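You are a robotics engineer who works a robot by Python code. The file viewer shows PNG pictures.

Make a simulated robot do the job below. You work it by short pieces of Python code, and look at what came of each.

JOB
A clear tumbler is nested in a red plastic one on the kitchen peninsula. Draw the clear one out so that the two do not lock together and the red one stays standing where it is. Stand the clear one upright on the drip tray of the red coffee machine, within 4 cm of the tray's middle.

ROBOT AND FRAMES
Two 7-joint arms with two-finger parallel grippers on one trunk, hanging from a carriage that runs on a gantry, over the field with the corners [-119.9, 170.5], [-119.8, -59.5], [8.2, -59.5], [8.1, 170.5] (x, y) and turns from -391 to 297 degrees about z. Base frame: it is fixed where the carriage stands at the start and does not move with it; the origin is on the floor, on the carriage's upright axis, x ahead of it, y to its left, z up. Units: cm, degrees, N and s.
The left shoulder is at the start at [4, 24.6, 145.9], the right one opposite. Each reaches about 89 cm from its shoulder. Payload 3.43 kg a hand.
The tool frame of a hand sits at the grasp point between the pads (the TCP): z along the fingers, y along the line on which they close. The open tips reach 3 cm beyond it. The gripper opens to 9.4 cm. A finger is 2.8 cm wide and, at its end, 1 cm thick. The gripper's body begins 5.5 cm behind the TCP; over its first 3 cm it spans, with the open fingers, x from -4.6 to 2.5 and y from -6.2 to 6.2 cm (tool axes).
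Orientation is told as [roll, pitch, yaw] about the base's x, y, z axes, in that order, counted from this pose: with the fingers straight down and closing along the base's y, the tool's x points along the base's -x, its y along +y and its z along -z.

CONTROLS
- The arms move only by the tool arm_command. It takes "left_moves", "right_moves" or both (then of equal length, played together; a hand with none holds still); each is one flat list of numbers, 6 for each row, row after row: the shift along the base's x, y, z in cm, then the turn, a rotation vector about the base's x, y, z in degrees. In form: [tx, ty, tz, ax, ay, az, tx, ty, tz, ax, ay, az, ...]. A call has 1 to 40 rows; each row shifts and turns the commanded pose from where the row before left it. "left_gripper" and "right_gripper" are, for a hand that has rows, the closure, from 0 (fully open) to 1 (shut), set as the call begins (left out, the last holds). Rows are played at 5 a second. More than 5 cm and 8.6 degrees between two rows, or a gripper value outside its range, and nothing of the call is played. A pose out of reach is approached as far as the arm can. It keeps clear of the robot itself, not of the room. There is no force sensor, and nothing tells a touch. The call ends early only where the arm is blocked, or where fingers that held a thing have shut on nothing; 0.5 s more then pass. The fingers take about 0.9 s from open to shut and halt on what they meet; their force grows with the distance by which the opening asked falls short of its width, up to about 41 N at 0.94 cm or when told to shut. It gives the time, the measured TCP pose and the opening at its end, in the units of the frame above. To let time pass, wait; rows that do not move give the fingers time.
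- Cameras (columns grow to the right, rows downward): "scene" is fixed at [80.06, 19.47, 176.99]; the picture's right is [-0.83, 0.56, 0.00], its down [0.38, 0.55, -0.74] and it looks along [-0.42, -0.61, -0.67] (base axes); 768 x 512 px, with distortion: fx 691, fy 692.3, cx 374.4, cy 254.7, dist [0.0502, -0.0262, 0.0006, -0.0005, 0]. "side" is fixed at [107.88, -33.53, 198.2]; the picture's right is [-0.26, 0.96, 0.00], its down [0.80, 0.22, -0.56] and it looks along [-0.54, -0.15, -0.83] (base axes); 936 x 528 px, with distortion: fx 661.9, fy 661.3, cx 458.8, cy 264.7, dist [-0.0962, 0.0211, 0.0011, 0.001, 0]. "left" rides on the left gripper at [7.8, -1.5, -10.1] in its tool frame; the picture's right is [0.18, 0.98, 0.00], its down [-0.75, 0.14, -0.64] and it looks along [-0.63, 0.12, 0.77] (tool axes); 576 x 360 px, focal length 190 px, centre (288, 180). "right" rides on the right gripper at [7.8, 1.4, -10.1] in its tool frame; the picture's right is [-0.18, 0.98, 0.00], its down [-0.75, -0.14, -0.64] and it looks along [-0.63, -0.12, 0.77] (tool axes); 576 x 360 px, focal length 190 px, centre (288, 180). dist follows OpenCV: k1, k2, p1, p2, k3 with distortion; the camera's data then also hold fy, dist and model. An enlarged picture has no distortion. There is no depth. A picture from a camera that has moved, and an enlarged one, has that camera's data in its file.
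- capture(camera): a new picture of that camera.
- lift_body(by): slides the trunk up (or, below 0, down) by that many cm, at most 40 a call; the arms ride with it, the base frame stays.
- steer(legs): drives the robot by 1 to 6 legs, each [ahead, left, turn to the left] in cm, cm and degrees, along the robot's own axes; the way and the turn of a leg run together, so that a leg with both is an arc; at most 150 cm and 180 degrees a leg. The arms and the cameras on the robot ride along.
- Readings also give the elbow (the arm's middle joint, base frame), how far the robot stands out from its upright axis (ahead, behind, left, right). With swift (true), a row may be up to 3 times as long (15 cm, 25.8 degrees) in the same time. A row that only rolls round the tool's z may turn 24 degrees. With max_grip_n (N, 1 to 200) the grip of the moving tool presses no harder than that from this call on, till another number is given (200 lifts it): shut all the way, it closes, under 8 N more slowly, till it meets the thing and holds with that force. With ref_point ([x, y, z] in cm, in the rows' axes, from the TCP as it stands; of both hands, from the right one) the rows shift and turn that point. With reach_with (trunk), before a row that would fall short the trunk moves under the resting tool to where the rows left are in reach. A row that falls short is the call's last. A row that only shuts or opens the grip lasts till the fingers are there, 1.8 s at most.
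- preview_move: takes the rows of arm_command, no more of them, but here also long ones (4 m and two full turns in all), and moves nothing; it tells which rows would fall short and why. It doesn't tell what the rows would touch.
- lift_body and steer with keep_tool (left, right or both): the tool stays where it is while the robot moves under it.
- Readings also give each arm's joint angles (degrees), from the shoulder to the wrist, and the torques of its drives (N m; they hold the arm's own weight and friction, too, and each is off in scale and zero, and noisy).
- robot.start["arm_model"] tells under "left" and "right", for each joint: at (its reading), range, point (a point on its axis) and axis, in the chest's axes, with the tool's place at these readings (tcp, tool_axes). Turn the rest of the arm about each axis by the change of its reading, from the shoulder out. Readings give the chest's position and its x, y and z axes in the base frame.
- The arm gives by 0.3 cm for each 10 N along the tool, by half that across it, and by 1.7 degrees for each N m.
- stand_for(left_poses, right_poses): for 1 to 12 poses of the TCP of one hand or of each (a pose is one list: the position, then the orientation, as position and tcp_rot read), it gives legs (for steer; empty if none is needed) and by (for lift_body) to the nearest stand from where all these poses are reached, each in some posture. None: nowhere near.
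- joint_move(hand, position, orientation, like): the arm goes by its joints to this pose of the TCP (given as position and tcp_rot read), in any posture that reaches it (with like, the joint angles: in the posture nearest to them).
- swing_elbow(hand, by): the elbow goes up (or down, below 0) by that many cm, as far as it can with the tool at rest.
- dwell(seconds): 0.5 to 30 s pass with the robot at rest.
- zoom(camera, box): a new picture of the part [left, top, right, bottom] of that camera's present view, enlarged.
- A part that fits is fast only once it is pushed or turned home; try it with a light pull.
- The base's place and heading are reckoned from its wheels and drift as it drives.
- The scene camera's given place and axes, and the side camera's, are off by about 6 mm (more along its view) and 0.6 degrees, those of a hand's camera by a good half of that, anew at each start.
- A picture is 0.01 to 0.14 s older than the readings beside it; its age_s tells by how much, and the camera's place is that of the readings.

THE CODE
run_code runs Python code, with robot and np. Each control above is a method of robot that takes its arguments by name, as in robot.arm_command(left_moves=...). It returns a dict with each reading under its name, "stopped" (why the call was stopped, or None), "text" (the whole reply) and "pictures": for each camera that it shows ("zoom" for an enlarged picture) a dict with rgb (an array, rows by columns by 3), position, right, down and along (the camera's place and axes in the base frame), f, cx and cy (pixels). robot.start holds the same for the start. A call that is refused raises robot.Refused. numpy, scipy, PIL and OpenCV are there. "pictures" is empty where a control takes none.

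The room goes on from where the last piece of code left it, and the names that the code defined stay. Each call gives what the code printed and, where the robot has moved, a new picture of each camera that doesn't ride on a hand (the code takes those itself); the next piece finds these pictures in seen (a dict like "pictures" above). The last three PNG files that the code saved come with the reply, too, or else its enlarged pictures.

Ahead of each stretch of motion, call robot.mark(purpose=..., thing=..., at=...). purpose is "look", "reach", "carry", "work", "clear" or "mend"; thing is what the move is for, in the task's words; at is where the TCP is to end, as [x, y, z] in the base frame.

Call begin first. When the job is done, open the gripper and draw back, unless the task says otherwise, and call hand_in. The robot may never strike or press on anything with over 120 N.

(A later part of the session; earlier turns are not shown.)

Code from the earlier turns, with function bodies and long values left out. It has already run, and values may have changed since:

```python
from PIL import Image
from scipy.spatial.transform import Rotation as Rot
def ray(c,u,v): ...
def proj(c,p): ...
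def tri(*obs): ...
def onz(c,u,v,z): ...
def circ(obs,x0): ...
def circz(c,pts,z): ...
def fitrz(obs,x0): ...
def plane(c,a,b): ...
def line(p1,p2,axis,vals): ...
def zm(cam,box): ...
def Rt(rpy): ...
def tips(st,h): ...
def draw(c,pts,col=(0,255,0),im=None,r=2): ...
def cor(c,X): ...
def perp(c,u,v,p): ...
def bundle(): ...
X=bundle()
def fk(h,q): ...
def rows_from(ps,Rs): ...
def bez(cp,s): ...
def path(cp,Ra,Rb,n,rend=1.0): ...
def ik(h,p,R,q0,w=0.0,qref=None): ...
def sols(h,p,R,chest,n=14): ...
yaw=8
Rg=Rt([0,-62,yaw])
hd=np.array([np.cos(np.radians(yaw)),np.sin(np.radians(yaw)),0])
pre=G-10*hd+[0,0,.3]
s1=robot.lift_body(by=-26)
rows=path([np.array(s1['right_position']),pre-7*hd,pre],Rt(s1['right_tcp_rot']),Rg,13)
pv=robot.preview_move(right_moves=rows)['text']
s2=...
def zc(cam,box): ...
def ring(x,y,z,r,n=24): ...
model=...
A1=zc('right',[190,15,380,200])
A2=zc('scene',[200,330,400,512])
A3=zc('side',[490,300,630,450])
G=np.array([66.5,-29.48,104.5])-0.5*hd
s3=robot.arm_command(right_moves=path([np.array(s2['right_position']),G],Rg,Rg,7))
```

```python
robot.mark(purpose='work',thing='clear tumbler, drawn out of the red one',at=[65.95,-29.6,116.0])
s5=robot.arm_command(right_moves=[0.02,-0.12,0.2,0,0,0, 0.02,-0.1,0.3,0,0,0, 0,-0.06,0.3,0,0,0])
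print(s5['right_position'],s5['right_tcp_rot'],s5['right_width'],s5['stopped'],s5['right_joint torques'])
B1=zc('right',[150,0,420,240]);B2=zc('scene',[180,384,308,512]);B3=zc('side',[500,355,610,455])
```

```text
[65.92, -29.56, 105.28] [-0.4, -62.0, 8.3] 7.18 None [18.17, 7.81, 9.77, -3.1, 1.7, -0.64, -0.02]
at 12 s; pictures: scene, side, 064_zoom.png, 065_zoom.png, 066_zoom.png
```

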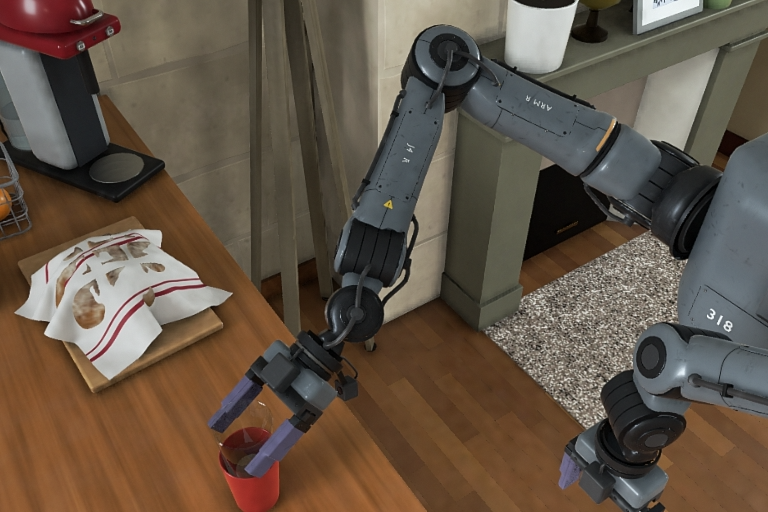

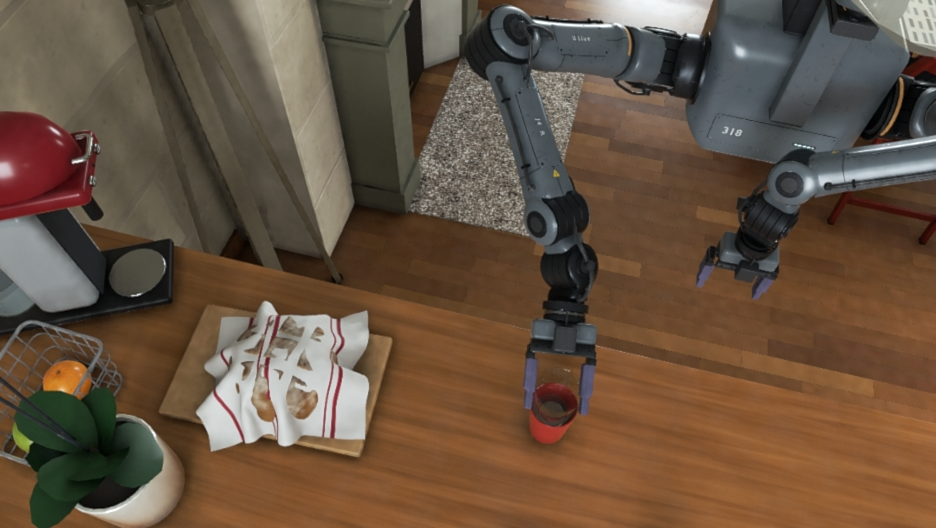

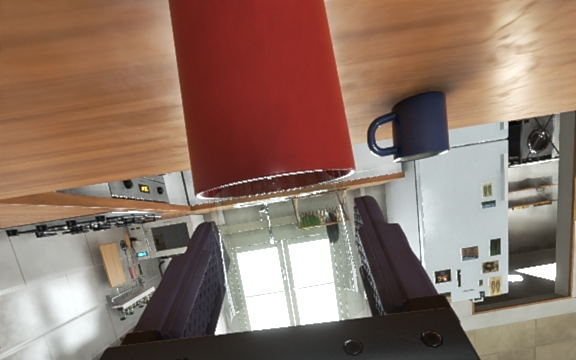

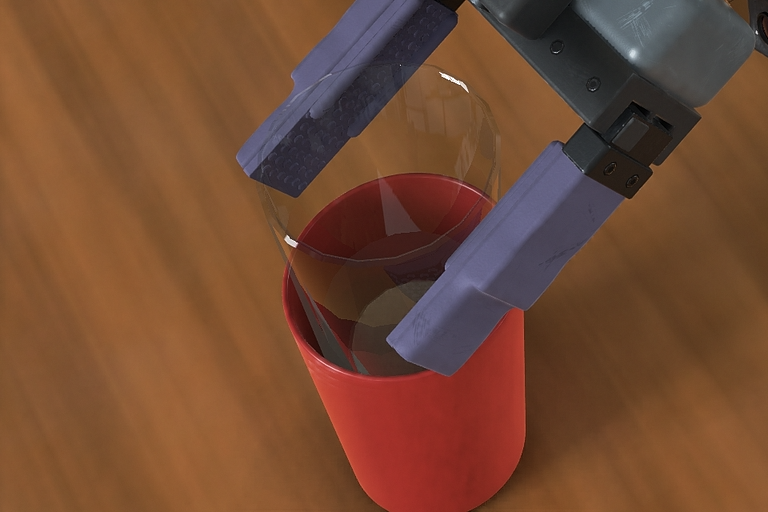

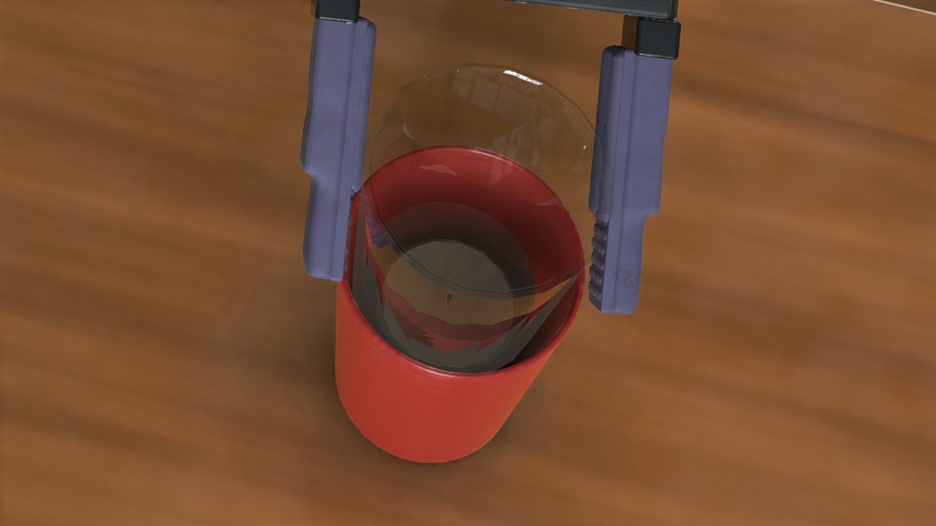

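```python
rows=[]
for d in (0.4,0.7,0.9,1.1,1.3,1.7,1.9,1.4,0.6): rows+=[0,0,d,0,0,0]
pv=robot.preview_move(right_moves=rows)['text'];print(pv)
if 'every row' in pv:
    s6=robot.arm_command(right_moves=rows);print(s6['text'])
    B1=zc('right',[150,0,420,240]);B2=zc('scene',[160,335,330,512]);B3=zc('side',[500,320,620,455])
    Image.fromarray(B1['rgb']).resize((1152,720),Image.LANCZOS).save('a.png')
    Image.fromarray(B2['rgb']).resize((1536,1024),Image.LANCZOS).save('b.png')
    Image.fromarray(B3['rgb'][:,200:736]).resize((1072,1052),Image.LANCZOS).save('c.png')
```

```text
every row is in reach
time: 14.1
left_position: [31.93, -2.0, 96.73]
left_tcp_rot: [0.0, -0.1, -0.1]
left_width: 9.37
left_joint angles: [127.3, 1.4, -116.9, 121.5, -49.4, 19.6, -151.8]
left_joint torques: [21.58, 2.74, 6.89, -5.18, -0.03, -0.08, 0.02]
left_elbow: [31.82, 22.72, 139.33]
right_position: [65.9, -29.66, 115.34]
right_tcp_rot: [-0.4, -62.0, 8.4]
right_width: 7.18
right_joint angles: [-39.2, 129.8, 36.6, 107.5, -25.0, -17.5, 132.3]
right_joint torques: [16.59, 9.8, 9.82, -4.67, 1.55, -0.65, -0.02]
right_elbow: [20.35, -49.31, 136.1]
right joints allow a turn about the tool's z of: [50.0, -310.0]
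trunk travel left (down, up): [-35.2, 42.9]
robot x, y, heading: [-0.37, 0.05, 0.1]
stands out: [69.8, 9.4, 31.6, 57.9]
chest position: [0.07, 0.06, 119.86]
chest axes: [[1.0, 0.0, -0.0001], [0.0, 1.0, 0.0], [0.0001, 0.0, 1.0]]
at 14 s; pictures: scene, side, a.png, b.png, c.png
```

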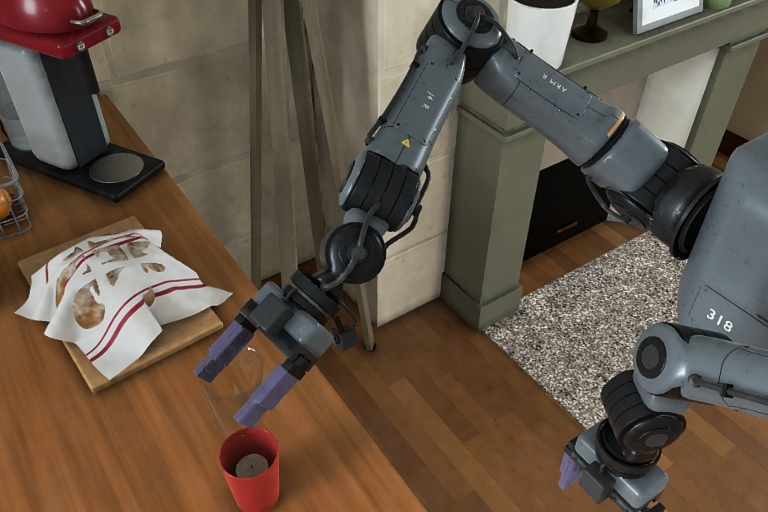

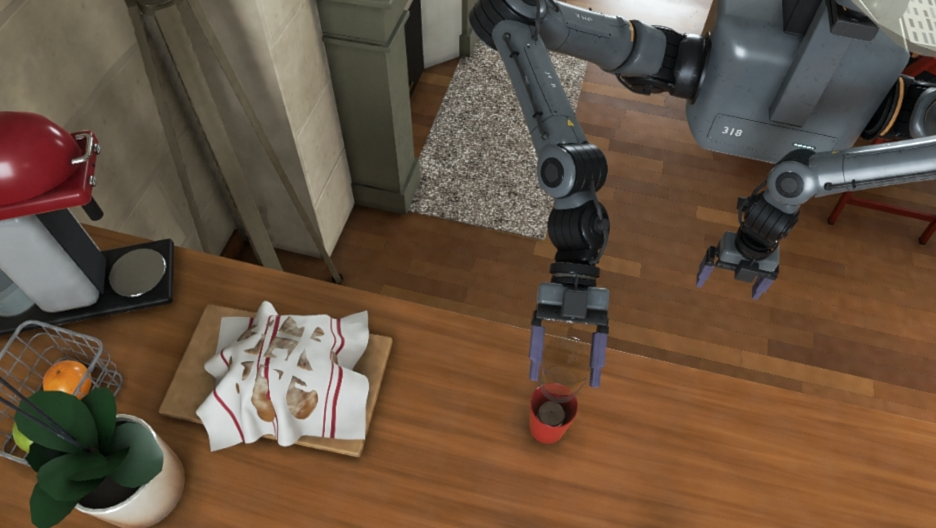

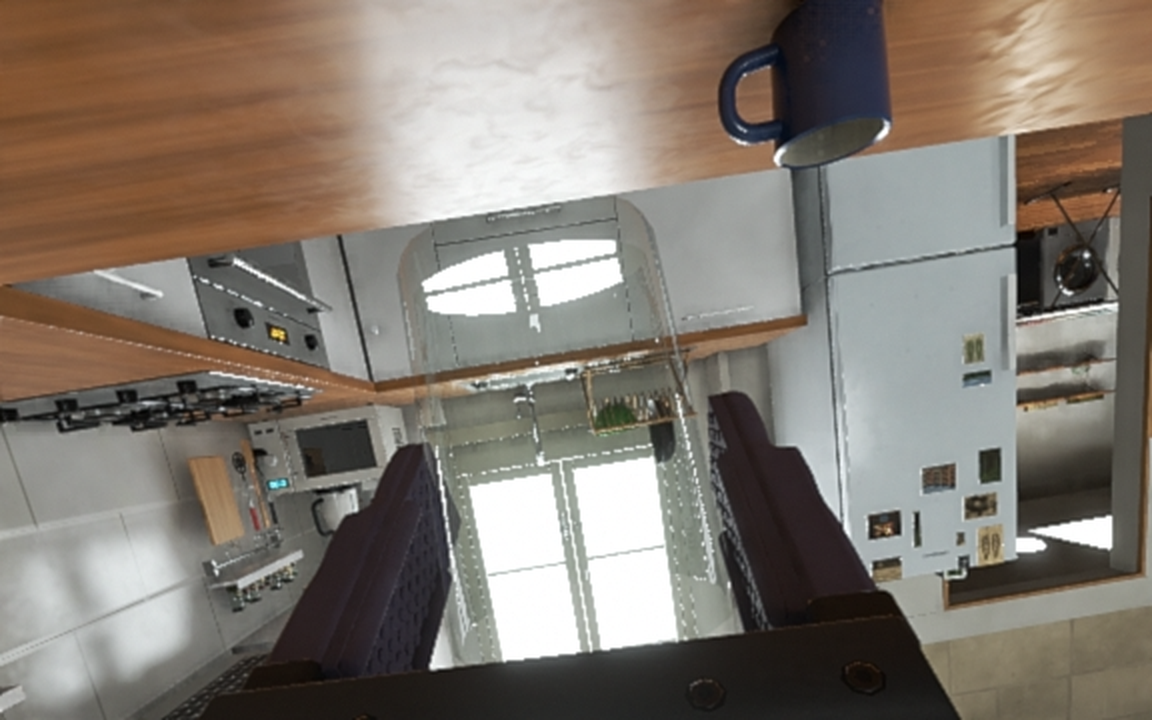

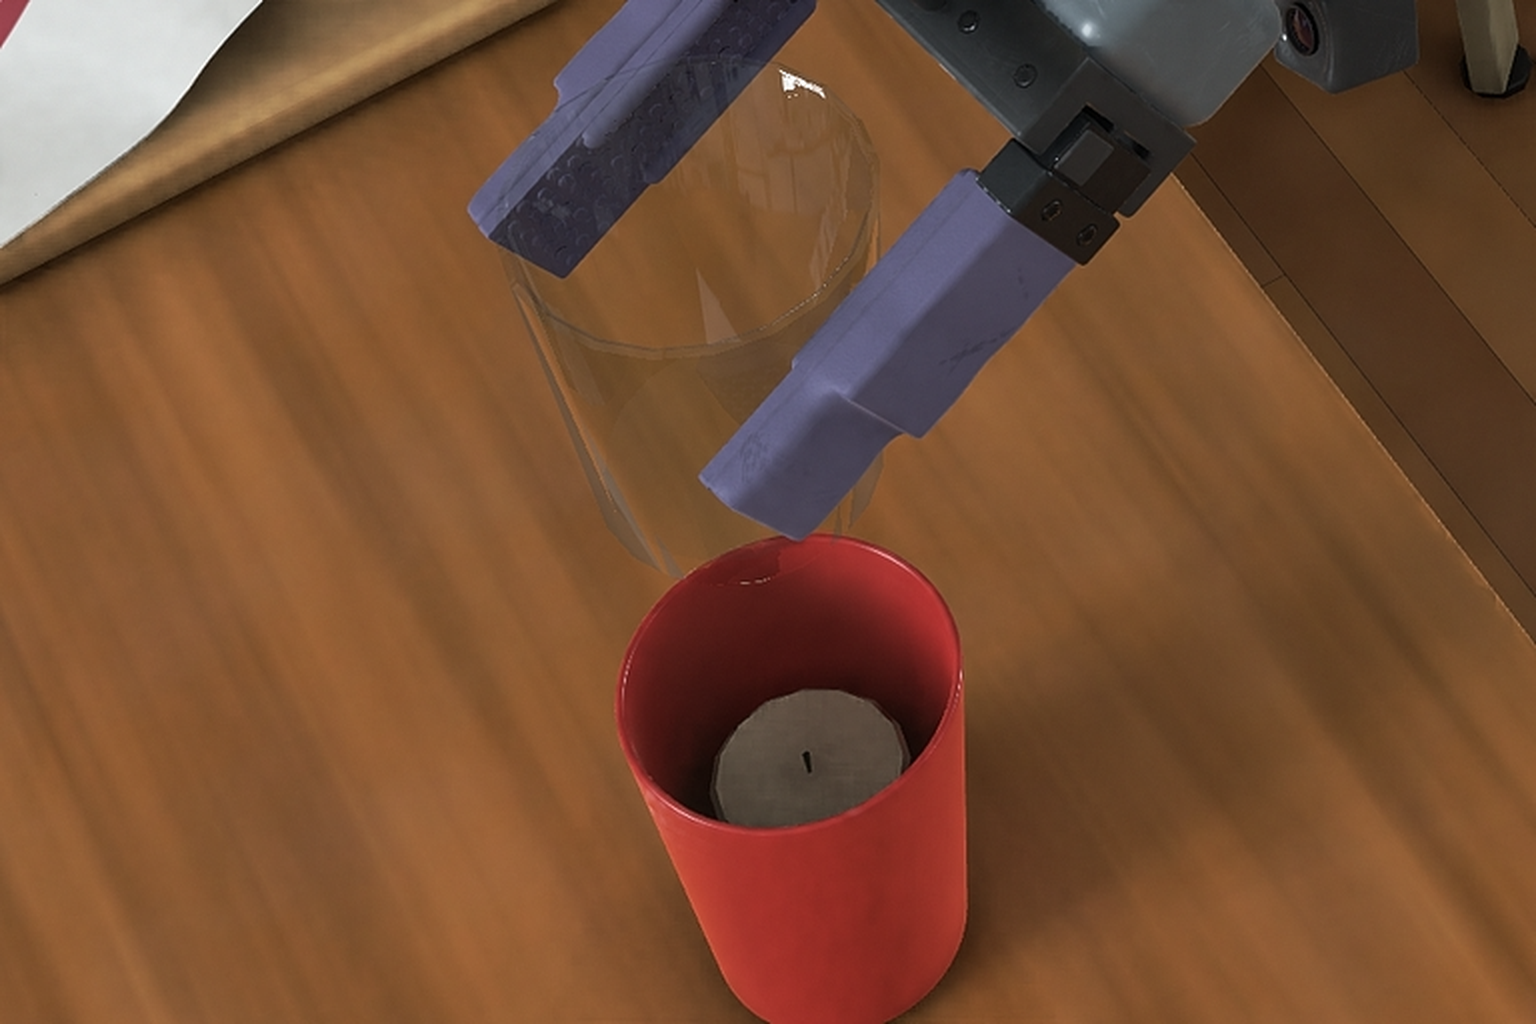

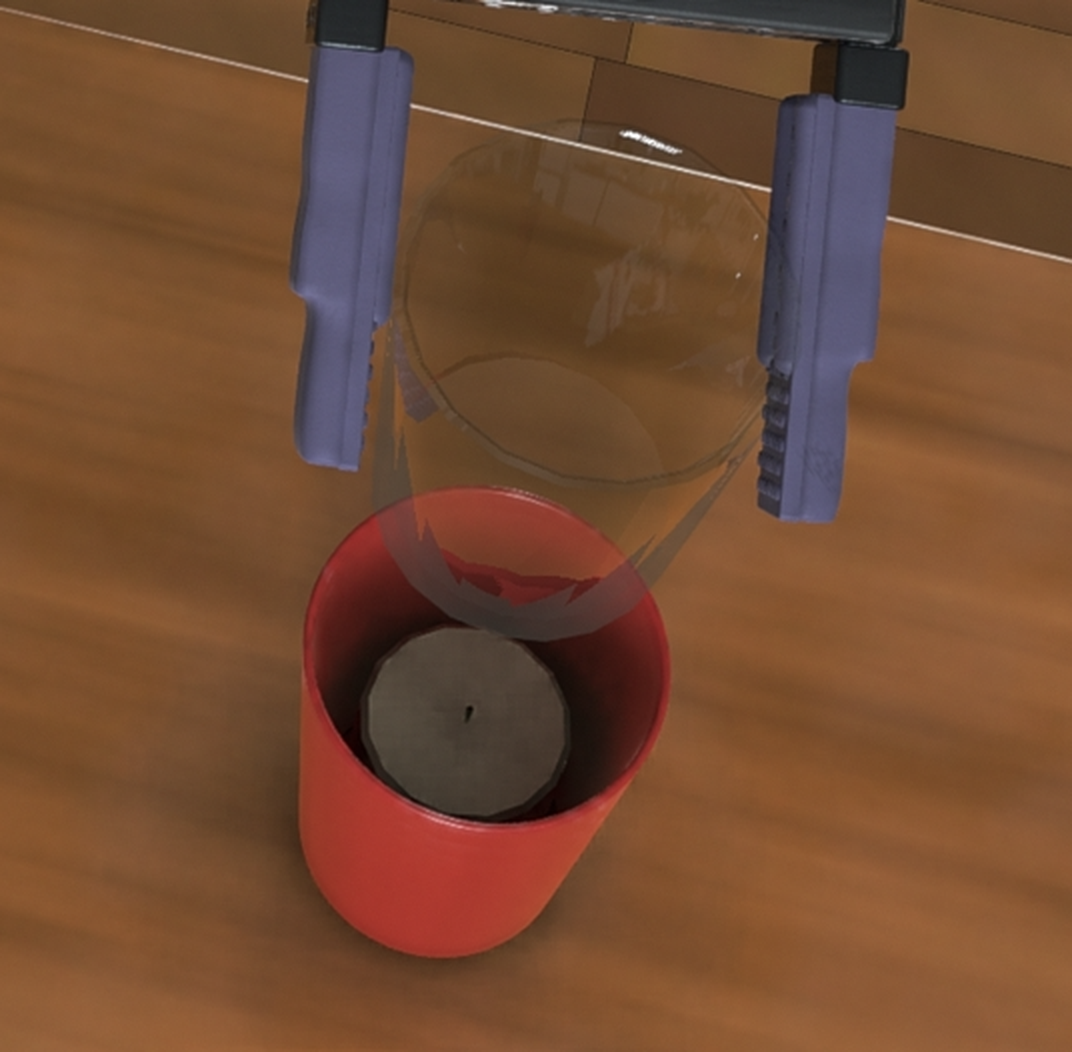

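```python
b1,b2,b3=[cor(c,X) for c in(B1,B2,B3)]
rimS=[(u/2,v/2) for u,v in[(502,250),(520,290),(560,330),(620,354),(690,357),(770,335),(835,282),(872,215),(878,160),(850,105),(790,65),(720,53),(640,62),(570,100)]]
rimD=[(u/2+200,v/2) for u,v in[(393,290),(410,215),(470,150),(560,119),(650,127),(730,175),(402,350),(440,415),(520,470),(610,487),(690,468),(750,420)]]
botD=[(u/2+200,v/2) for u,v in[(385,540),(420,595),(480,632),(540,642),(600,628),(645,590)]]
botS=[(u/2,v/2) for u,v in[(640,555),(690,580),(745,584),(800,567),(850,525)]]
rc=circ([(b2,rimS),(b3,rimD)],[66.5,-29.5,117.5,3.5]);print(rc)
bcx=circ([(b2,botS),(b3,botD)],[66.5,-29.5,109,2.8]);print(bcx)
tcp=np.array(s6['right_position']);Rn=Rt(s6['right_tcp_rot'])
def onplane(c,u,v,p,n):
    o,d=ray(c,u,v);return o+d*((p-o)@n)/(d@n)
for uv in [(400,262),(655,234),(428,226),(620,197),(425,430),(690,405),(467,635),(716,578)]:
    print(uv,onplane(b1,uv[0]/2,uv[1]/2,np.array([66.5,-29.5,0])-0.6*hd,hd).round(2))
print(b1['position'])
m=np.vstack([ring(66.5,-29.55,117.58,3.48),ring(66.5,-29.55,108.85,2.55)])
Image.fromarray(draw(b1,m,r=1)).resize((1152,720),Image.LANCZOS).save('a.png')
Image.fromarray(draw(b2,m,r=1)).resize((1536,1024),Image.LANCZOS).save('b.png')
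Image.fromarray(draw(b3,m,r=1)[:,200:736]).resize((1072,1052),Image.LANCZOS).save('c.png')
```

```text
(array([ 66.37, -29.6 , 117.32,   3.55]), array([ 0.  ,  0.  ,  0.07,  0.12,  0.14,  0.14, -0.02, -0.11, -0.06,
       -0.05, -0.01,  0.  ,  0.1 ,  0.04, -0.05, -0.04, -0.03,  0.02,
        0.1 ,  0.05, -0.01,  0.02, -0.02, -0.07, -0.14, -0.21]))
(array([ 66.48, -29.71, 108.71,   2.74]), array([-0.05, -0.03,  0.02,  0.02, -0.03,  0.  ,  0.02,  0.  ,  0.01,
        0.02,  0.01]))
(400, 262) [ 66.29 -32.3  109.05]
(655, 234) [ 65.54 -26.97 109.48]
(428, 226) [ 66.18 -31.56 108.48]
(620, 197) [ 65.62 -27.57 108.68]
(425, 430) [ 66.32 -32.52 112.57]
(690, 405) [ 65.5  -26.68 112.96]
(467, 635) [ 66.32 -32.54 117.51]
(716, 578) [ 65.48 -26.56 116.87]
[ 53.09279935 -29.66958619 113.03328617]
at 14 s; pictures: a.png, b.png, c.png
```

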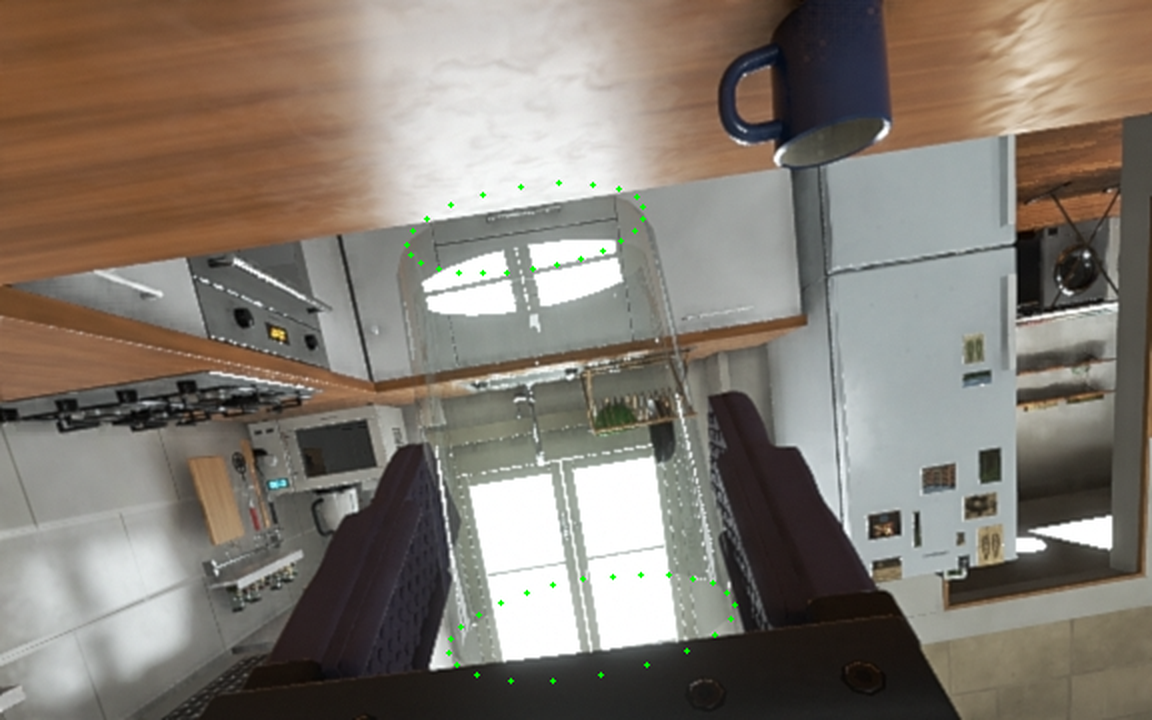

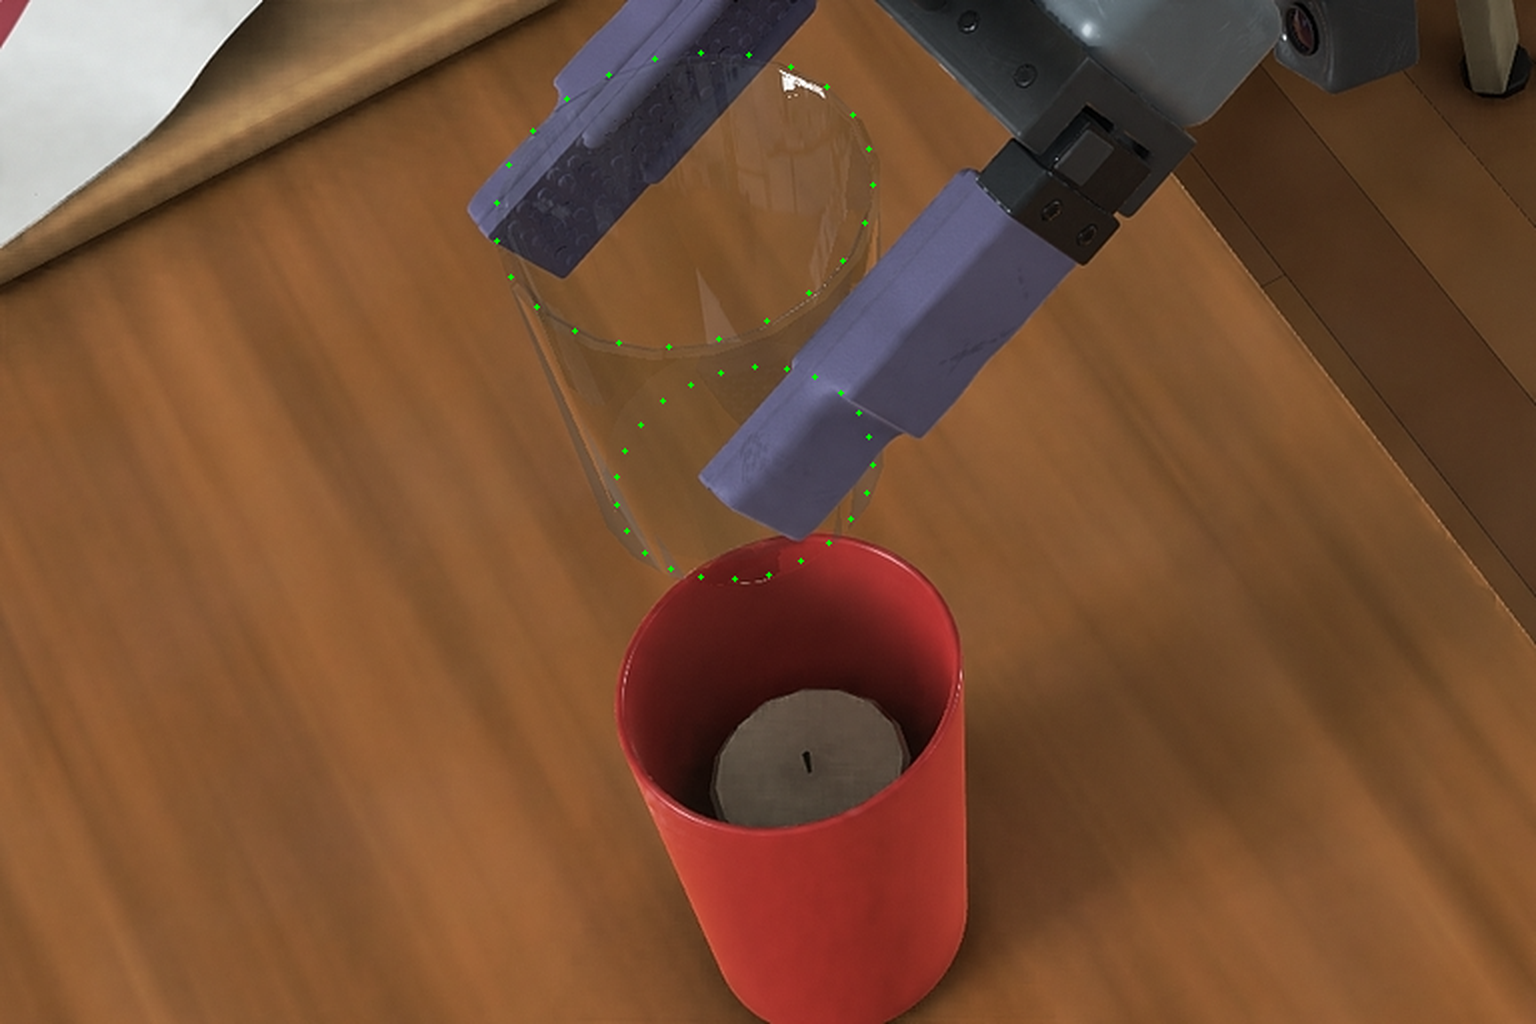

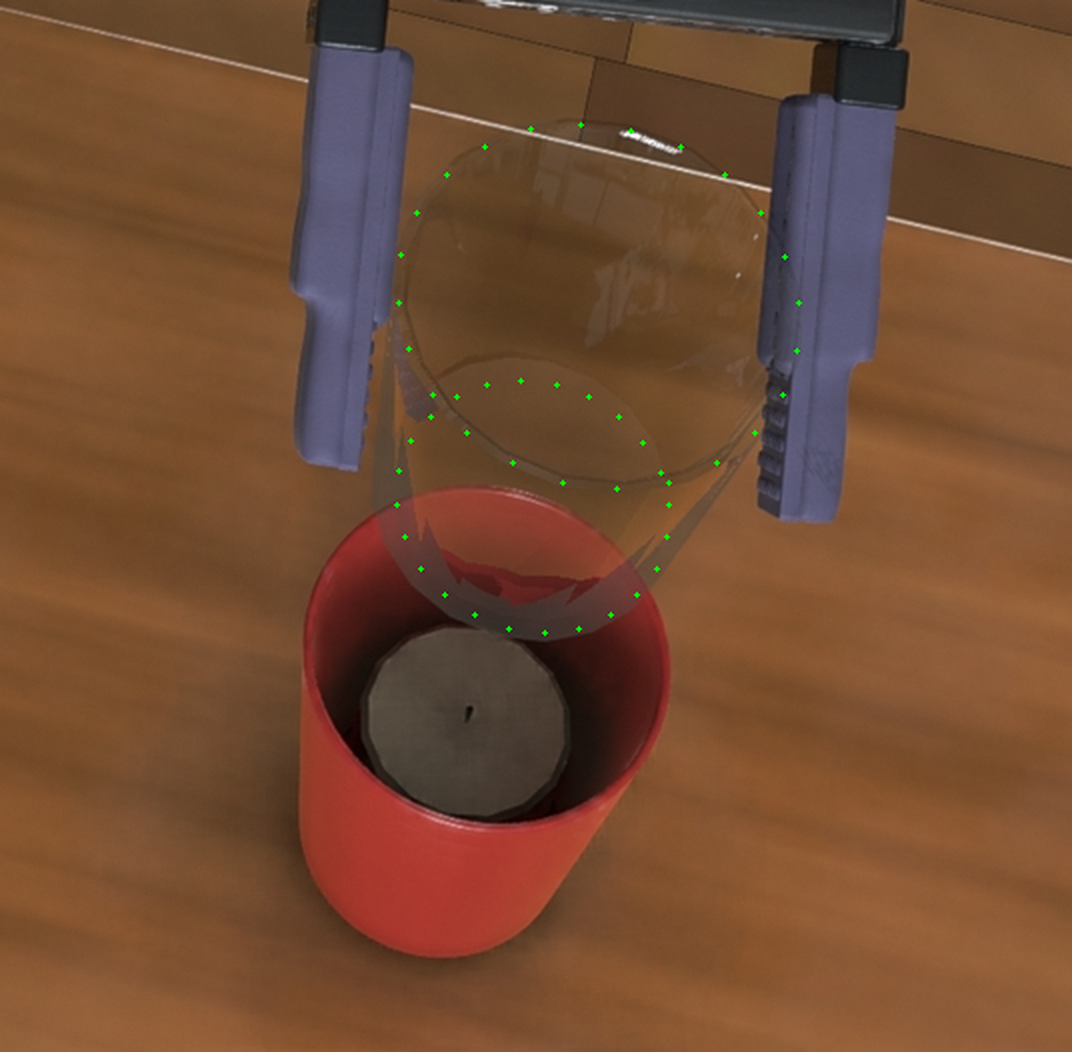

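```python
off_t=Rn.T@(np.array([66.48,-29.68,108.7])-tcp)   # tumbler's bottom in the tool frame
yp=-52;Rp=Rot.from_euler('z',yp-8,degrees=True).as_matrix()@Rn
hp=np.array([np.cos(np.radians(yp)),np.sin(np.radians(yp)),0])
tray=np.array([58.07,-110.8,94.0]);T=tray-Rp@off_t
prep=T-10*hp+[0,0,3.2];print(T,prep)
def carry(p,R,sh=np.zeros(3)): return path([p,np.array([55,-76,114.5])-sh,prep-9*hp+[0,0,3]-sh,prep-sh],R,Rp,18)
sh=np.array([3,-31,0])
pv=robot.preview_move(right_moves=carry(tcp,Rn,sh)+path([prep,T],Rp,Rp,4))['text'];print(pv)
if 'every row' in pv:
    robot.mark(purpose='carry',thing='clear tumbler to the drip tray',at=[float(x) for x in T])
    s7=robot.steer(legs=[[3,-31,0]]);print(s7['text'])
    rows=carry(np.array(s7['right_position']),Rt(s7['right_tcp_rot']))
    pv=robot.preview_move(right_moves=rows)['text'];print(pv)
    if s7['stopped'] is None and 'every row' in pv:
        s8=robot.arm_command(right_moves=rows);print(s8['text'])
        C3=robot.capture(camera='right')['pictures']['right'];C3['name']='right'
        Image.fromarray(C3['rgb']).resize((1152,720),Image.LANCZOS).save('a.png')
```

```text
[  57.79732051 -110.28770527  100.64      ] [  51.64070575 -102.40759773  103.84      ]
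every row is in reach
time: 16.5
left_position: [34.93, -32.71, 96.71]
left_tcp_rot: [0.0, 0.0, -0.3]
left_width: 9.37
left_joint angles: [127.3, 1.4, -116.9, 121.5, -49.5, 19.6, -151.8]
left_joint torques: [19.53, 2.85, 7.15, -5.36, -0.09, -0.04, -0.04]
left_elbow: [34.87, -8.19, 139.24]
right_position: [68.66, -60.72, 115.4]
right_tcp_rot: [-0.3, -62.0, 8.0]
right_width: 7.18
right_joint angles: [-39.2, 129.8, 36.7, 107.5, -24.9, -17.5, 132.3]
right_joint torques: [17.22, 9.58, 9.94, -4.66, 1.63, -0.58, -0.03]
right_elbow: [22.96, -79.92, 135.95]
trunk travel left (down, up): [-35.1, 43.0]
robot x, y, heading: [3.01, -30.79, -0.4]
stands out: [69.8, 9.4, 31.6, 57.9]
chest position: [2.92, -30.58, 119.91]
chest axes: [[1.0, -0.0075, -0.0001], [0.0075, 1.0, -0.0001], [0.0001, 0.0001, 1.0]]
every row is in reach
time: 20.5
left_position: [34.94, -32.72, 96.71]
left_tcp_rot: [0.0, 0.0, -0.3]
left_width: 9.37
left_joint angles: [127.3, 1.3, -117.0, 121.5, -49.4, 19.5, -151.8]
left_joint torques: [20.66, 3.24, 7.32, -4.54, -0.04, 0.02, 0.01]
left_elbow: [34.95, -8.17, 139.05]
right_position: [51.71, -102.57, 103.7]
right_tcp_rot: [-0.6, -61.7, -51.8]
right_width: 7.18
right_joint angles: [-12.0, 69.4, 26.6, 99.2, -42.0, -57.8, 101.5]
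right_joint torques: [9.28, 21.47, 10.75, 4.27, 1.72, -0.07, -0.04]
right_elbow: [7.12, -87.31, 108.83]
right joints allow a turn about the tool's z of: [340.0, -290.0]
trunk travel left (down, up): [-35.1, 43.0]
robot x, y, heading: [3.01, -30.83, -0.4]
stands out: [55.0, 9.4, 31.6, 77.0]
chest position: [2.88, -30.68, 119.92]
chest axes: [[1.0, -0.0074, 0.0], [0.0074, 1.0, 0.0001], [0.0, -0.0001, 1.0]]
at 21 s; pictures: scene, side, a.png
```

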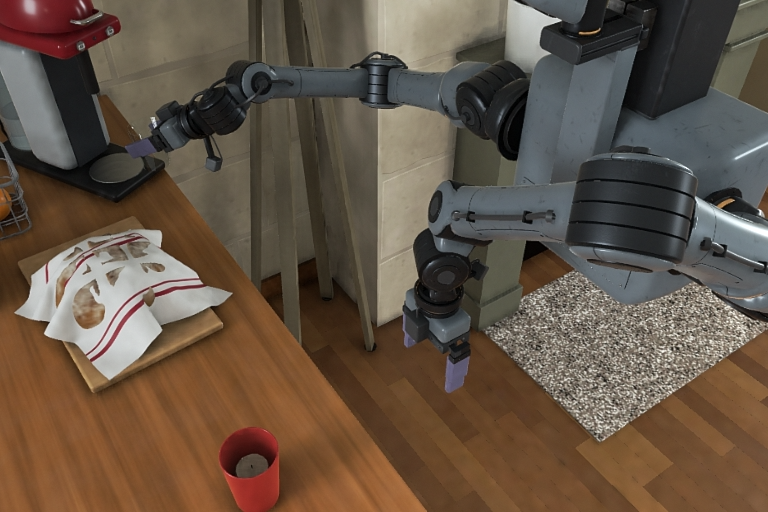

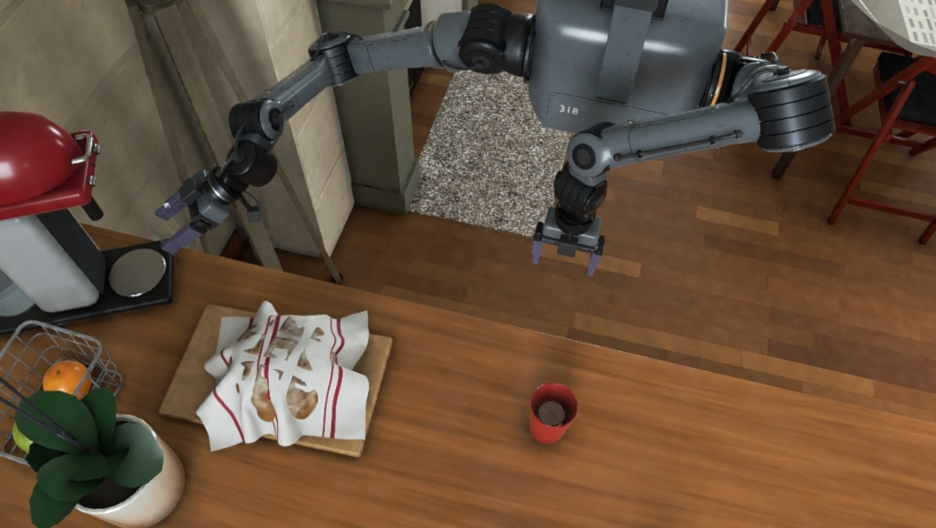

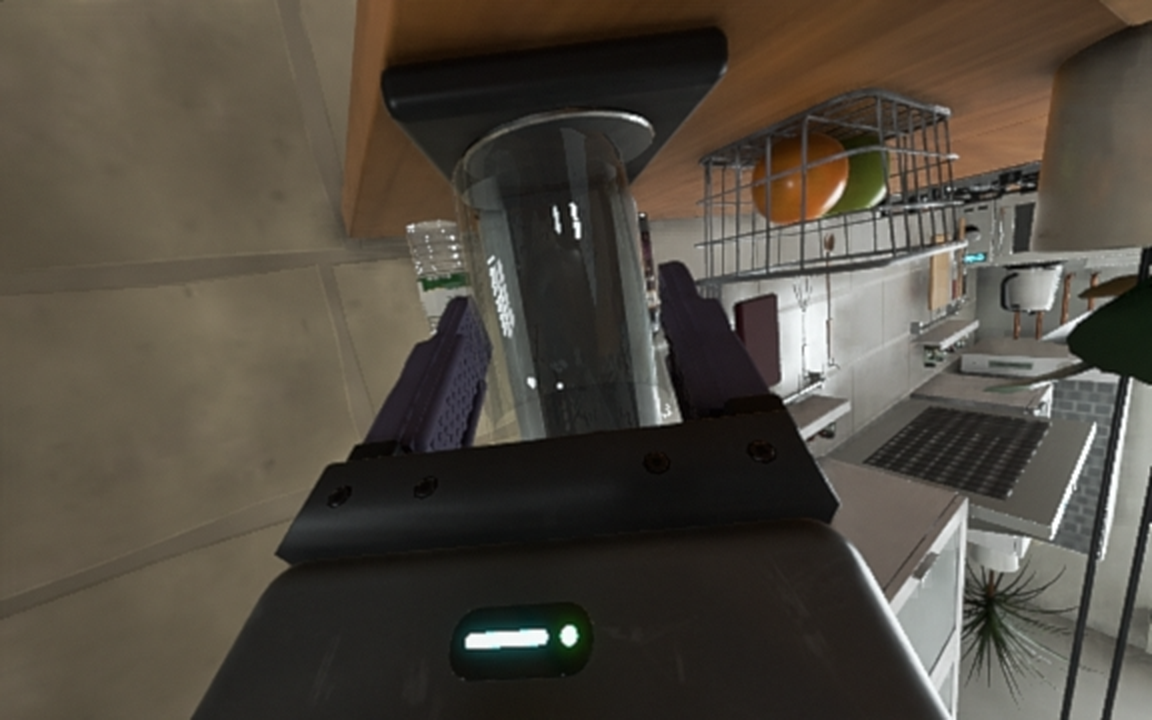

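```python
E1=zc('right',[180,5,380,130]);E2=zc('scene',[75,100,215,205]);E3=zc('side',[95,170,245,310])
p8=np.array(s8['right_position']);R8=Rt(s8['right_tcp_rot']);bt=p8+R8@off_t
mt=ring(58.07,-110.81,93.94,5.45,32);mg=np.vstack([ring(*bt,2.55,12),ring(bt[0],bt[1],bt[2]+8.75,3.5,12),tips(s8,'right')])
def ov(c): 
    c=cor(c,X);return draw(c,mg,(255,255,0),draw(c,mt,r=1),1)
Image.fromarray(ov(E1)).resize((1440,900),Image.LANCZOS).save('a.png')
Image.fromarray(ov(E2)).resize((1536,1024),Image.LANCZOS).save('b.png')
Image.fromarray(ov(E3)[:,150:786]).resize((1272,1052),Image.LANCZOS).save('c.png')
```

```text
at 21 s; pictures: a.png, b.png, c.png
```

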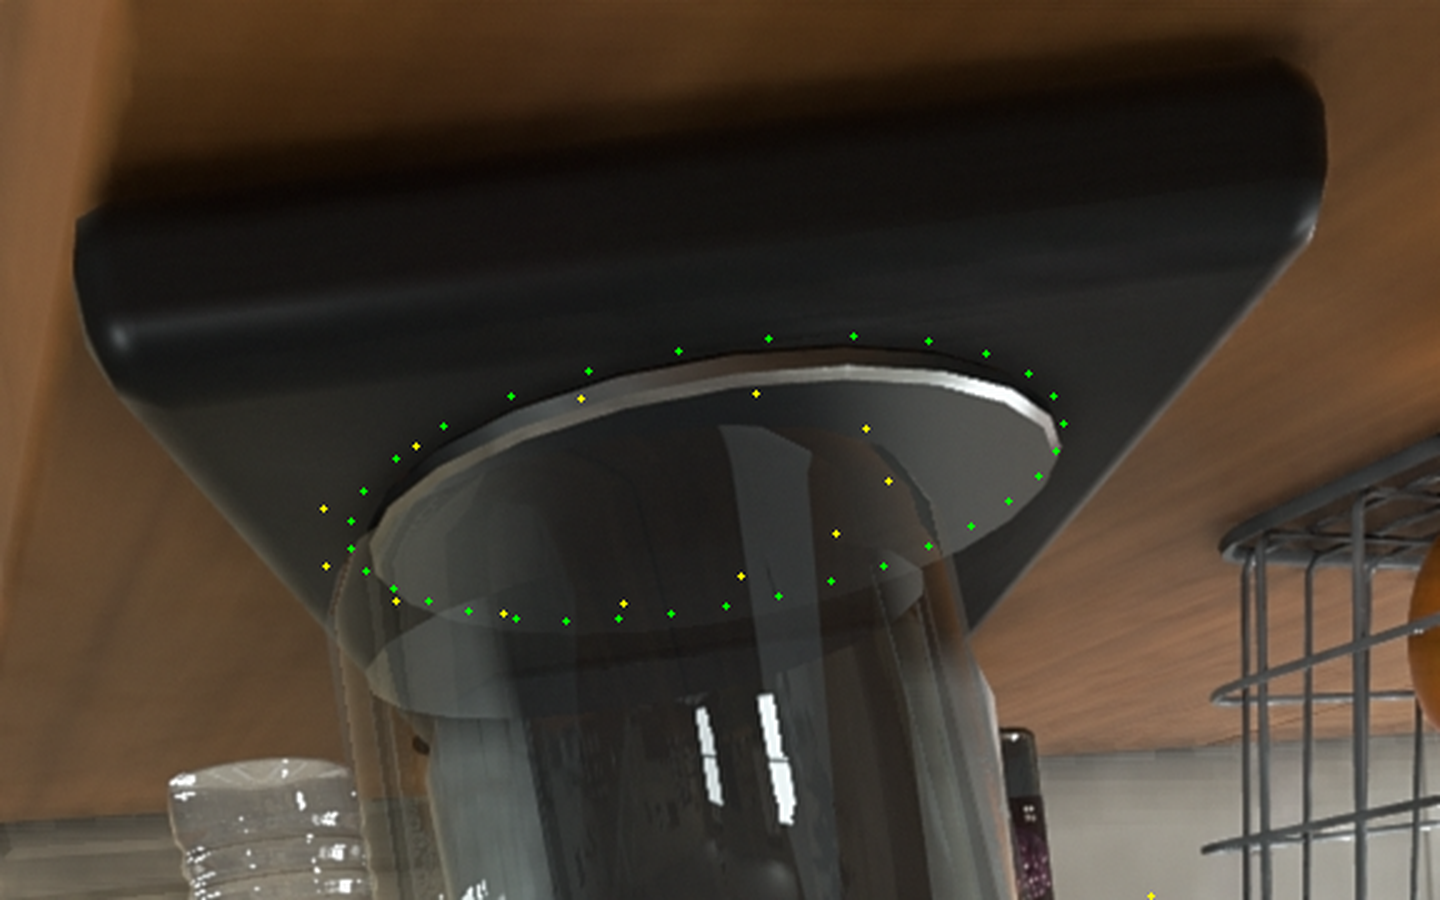

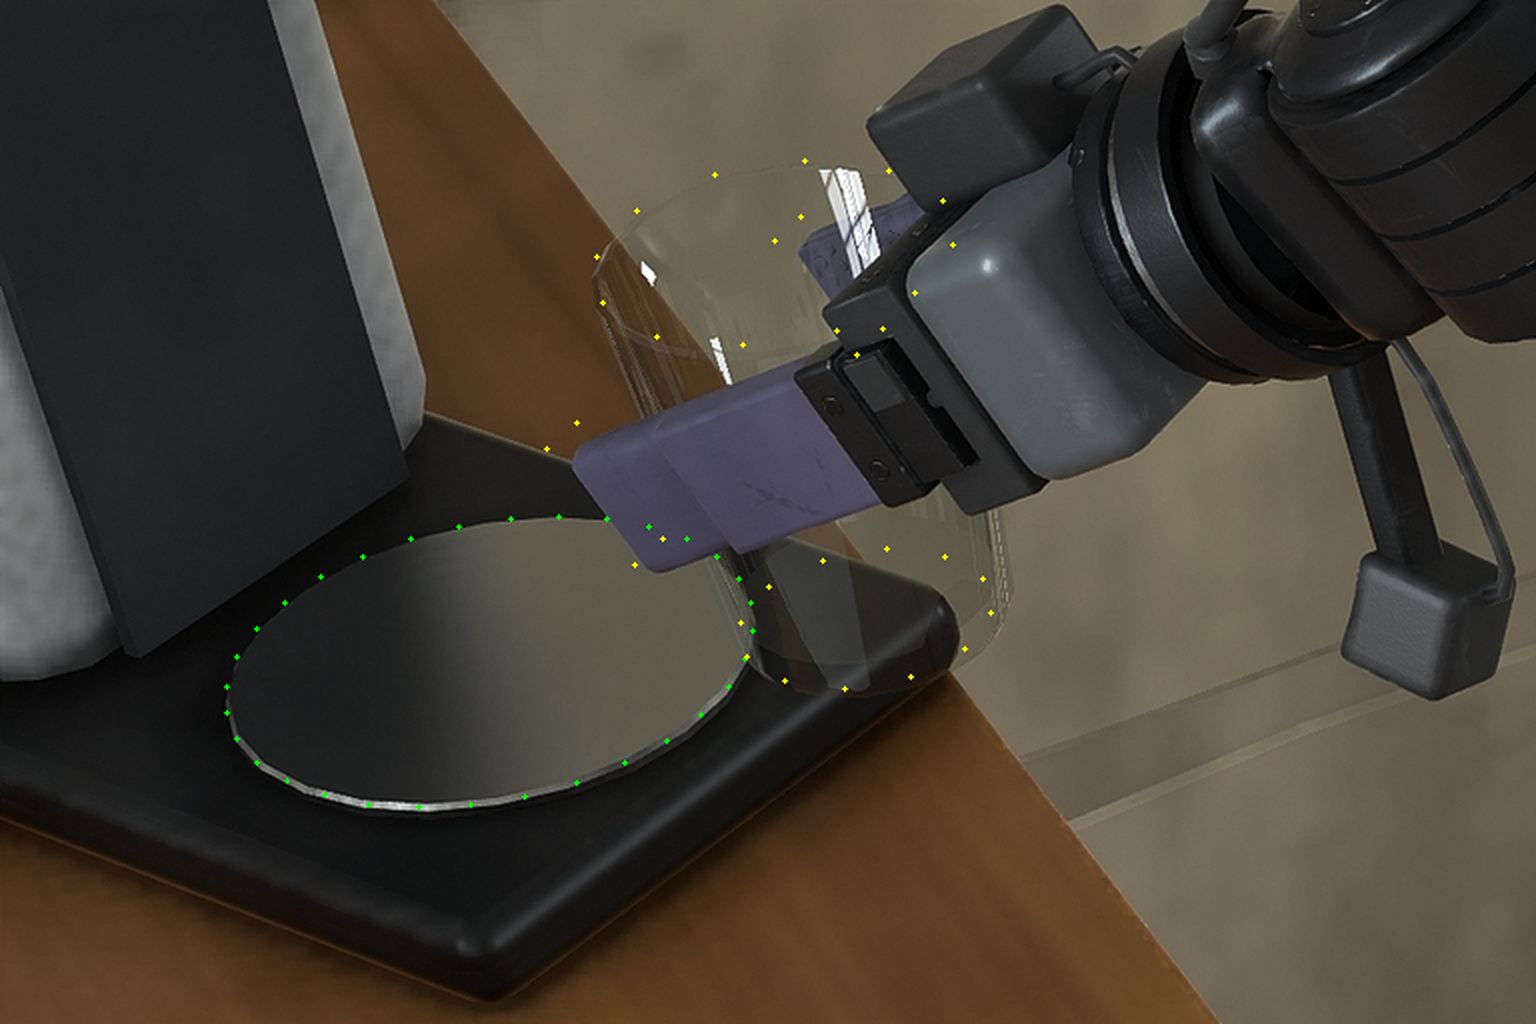

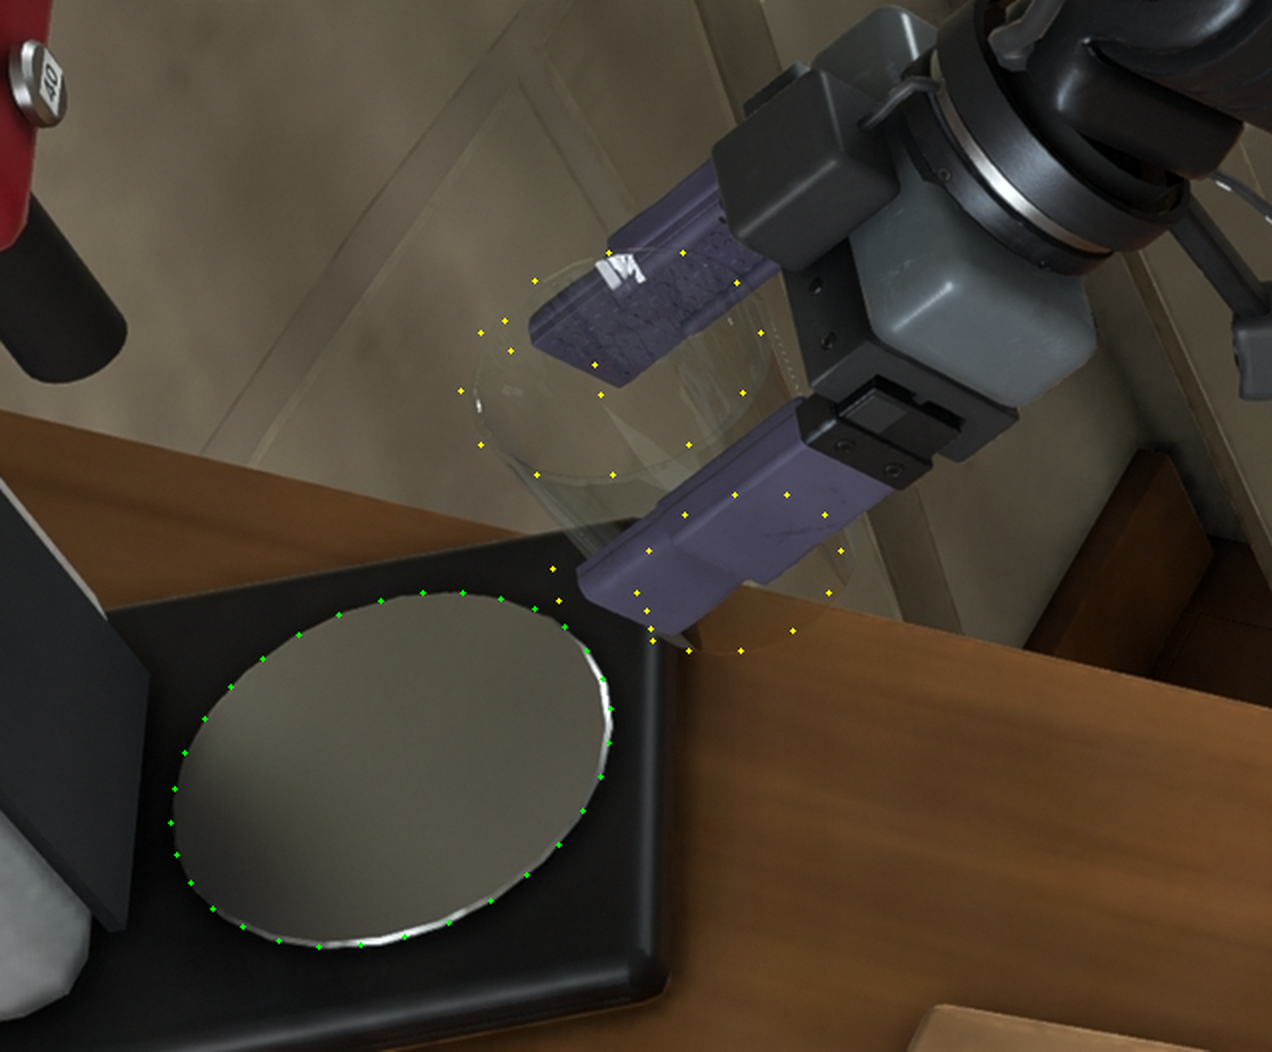

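```python
e1,e2,e3=[cor(c,X) for c in(E1,E2,E3)]
t8=tips(s8,'right')
for i,a,b_ in((6,(570,460),(581,594)),(7,(652,576),(672,636)),(0,(798,252),(531,345))):
    q,e=tri((e2,a[0]/2,a[1]/2),(e3,b_[0]/2+150,b_[1]/2));print(i,(q-t8[i]).round(2),e)
trE=[(u/2.5,v/2.5) for u,v in[(369,545),(385,515),(440,467),(530,422),(640,390),(745,372),(850,366),(940,372),(1010,390),(1050,415),(1060,445),(1045,480),(1000,523),(930,560),(800,605),(680,627),(560,633),(460,615),(395,585)]]
for nm,c in(('cor',e1),('raw',E1)):
    for z in(93.6,93.9,94.2,94.5): print(nm,z,circz(c,trE,z))
print('rim',circ([(e2,[(u/2,v/2) for u,v in[(592,285),(605,247),(650,205),(720,175),(800,166),(880,175),(610,325),(680,352)]]),(e3,[(u/2+150,v/2) for u,v in[(473,390),(490,335),(560,272),(640,247),(770,345),(750,400),(690,452),(610,479),(540,474),(490,440)]])],[52,-103,106,3.5]),bt+[0,0,8.62])
```

```text
6 [-0.34  0.34 -0.18] [0.04, 0.04]
7 [-0.25  0.34 -0.13] [0.05, 0.05]
0 [-0.35  0.31 -0.22] [0.03, 0.03]
cor 93.6 (array([  59.29, -112.45,    5.75]), 0.073)
cor 93.9 (array([  58.75, -111.64,    5.53]), 0.07)
cor 94.2 (array([  58.22, -110.83,    5.31]), 0.067)
cor 94.5 (array([  57.69, -110.02,    5.09]), 0.065)
raw 93.6 (array([  59.35, -113.46,    5.93]), 0.09)
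raw 93.9 (array([  58.81, -112.63,    5.7 ]), 0.087)
raw 94.2 (array([  58.27, -111.81,    5.48]), 0.083)
raw 94.5 (array([  57.73, -110.99,    5.25]), 0.08)
rim (array([  52.02, -102.68,  105.9 ,    3.54]), array([ 0.01, -0.02,  0.05,  0.11, -0.05, -0.15,  0.14,  0.14, -0.08,
       -0.02,  0.07,  0.13, -0.05, -0.02, -0.05, -0.05, -0.06, -0.1 ])) [  51.94924066 -103.06346465  105.67728545]
at 21 s; pictures: none, as the robot has not moved
```

```python
tray=np.array([58.25,-111.1,93.9]);T=tray-R8@off_t;print(T)
robot.mark(purpose='carry',thing='clear tumbler onto the drip tray',at=[float(x) for x in T])
rows=path([p8,T+[0,0,2.6]-1.5*hp,T+[0,0,2.0],T],R8,R8,13)
print(np.array(rows).reshape(-1,6)[:,:3].cumsum(0).round(2)+p8)
pv=robot.preview_move(right_moves=rows)['text'];print(pv)
if 'every row' in pv:
    s9=robot.arm_command(right_moves=rows);print(s9['text'])
    F1=zc('right',[180,5,380,130]);F2=zc('scene',[75,100,215,205]);F3=zc('side',[65,170,215,310])
    Image.fromarray(np.vstack([E1['rgb'],F1['rgb']])).resize((1152,1440),Image.LANCZOS).save('a.png')
    Image.fromarray(F2['rgb']).resize((1536,1024),Image.LANCZOS).save('b.png')
    Image.fromarray(F3['rgb'][:,150:786]).resize((1272,1052),Image.LANCZOS).save('c.png')
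```

```text
[  58.01075934 -110.60653535  100.54271455]
[[  51.98 -102.91  103.67]
 [  52.68 -103.81  103.59]
 [  53.66 -105.05  103.47]
 [  54.71 -106.4   103.3 ]
 [  55.71 -107.66  103.09]
 [  56.54 -108.73  102.82]
 [  57.16 -109.52  102.49]
 [  57.58 -110.06  102.11]
 [  57.83 -110.37  101.7 ]
 [  57.95 -110.53  101.28]
 [  58.   -110.59  100.91]
 [  58.01 -110.61  100.64]
 [  58.01 -110.61  100.54]]
every row is in reach
time: 23.3
left_position: [34.94, -32.72, 96.71]
left_tcp_rot: [0.0, 0.0, -0.3]
left_width: 9.37
left_joint angles: [127.3, 1.4, -116.9, 121.5, -49.4, 19.6, -151.8]
left_joint torques: [20.22, 3.8, 7.51, -5.17, 0.04, -0.08, 0.03]
left_elbow: [35.01, -8.33, 138.95]
right_position: [57.84, -110.74, 100.71]
right_tcp_rot: [-0.6, -61.7, -51.7]
right_width: 7.18
right_joint angles: [19.5, 69.1, -5.8, 72.6, -25.6, -45.7, 84.5]
right_joint torques: [12.29, 21.77, 9.59, 5.08, 1.91, 0.11, 0.01]
right_elbow: [13.52, -86.74, 109.5]
right joints allow a turn about the tool's z of: [330.0, -280.0]
trunk travel left (down, up): [-35.1, 43.0]
robot x, y, heading: [3.01, -30.83, -0.4]
stands out: [61.2, 9.4, 31.6, 85.1]
chest position: [2.88, -30.68, 119.88]
chest axes: [[1.0, -0.0074, -0.0001], [0.0074, 1.0, 0.0001], [0.0001, -0.0001, 1.0]]
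at 23 s; pictures: scene, side, a.png, b.png, c.png
```

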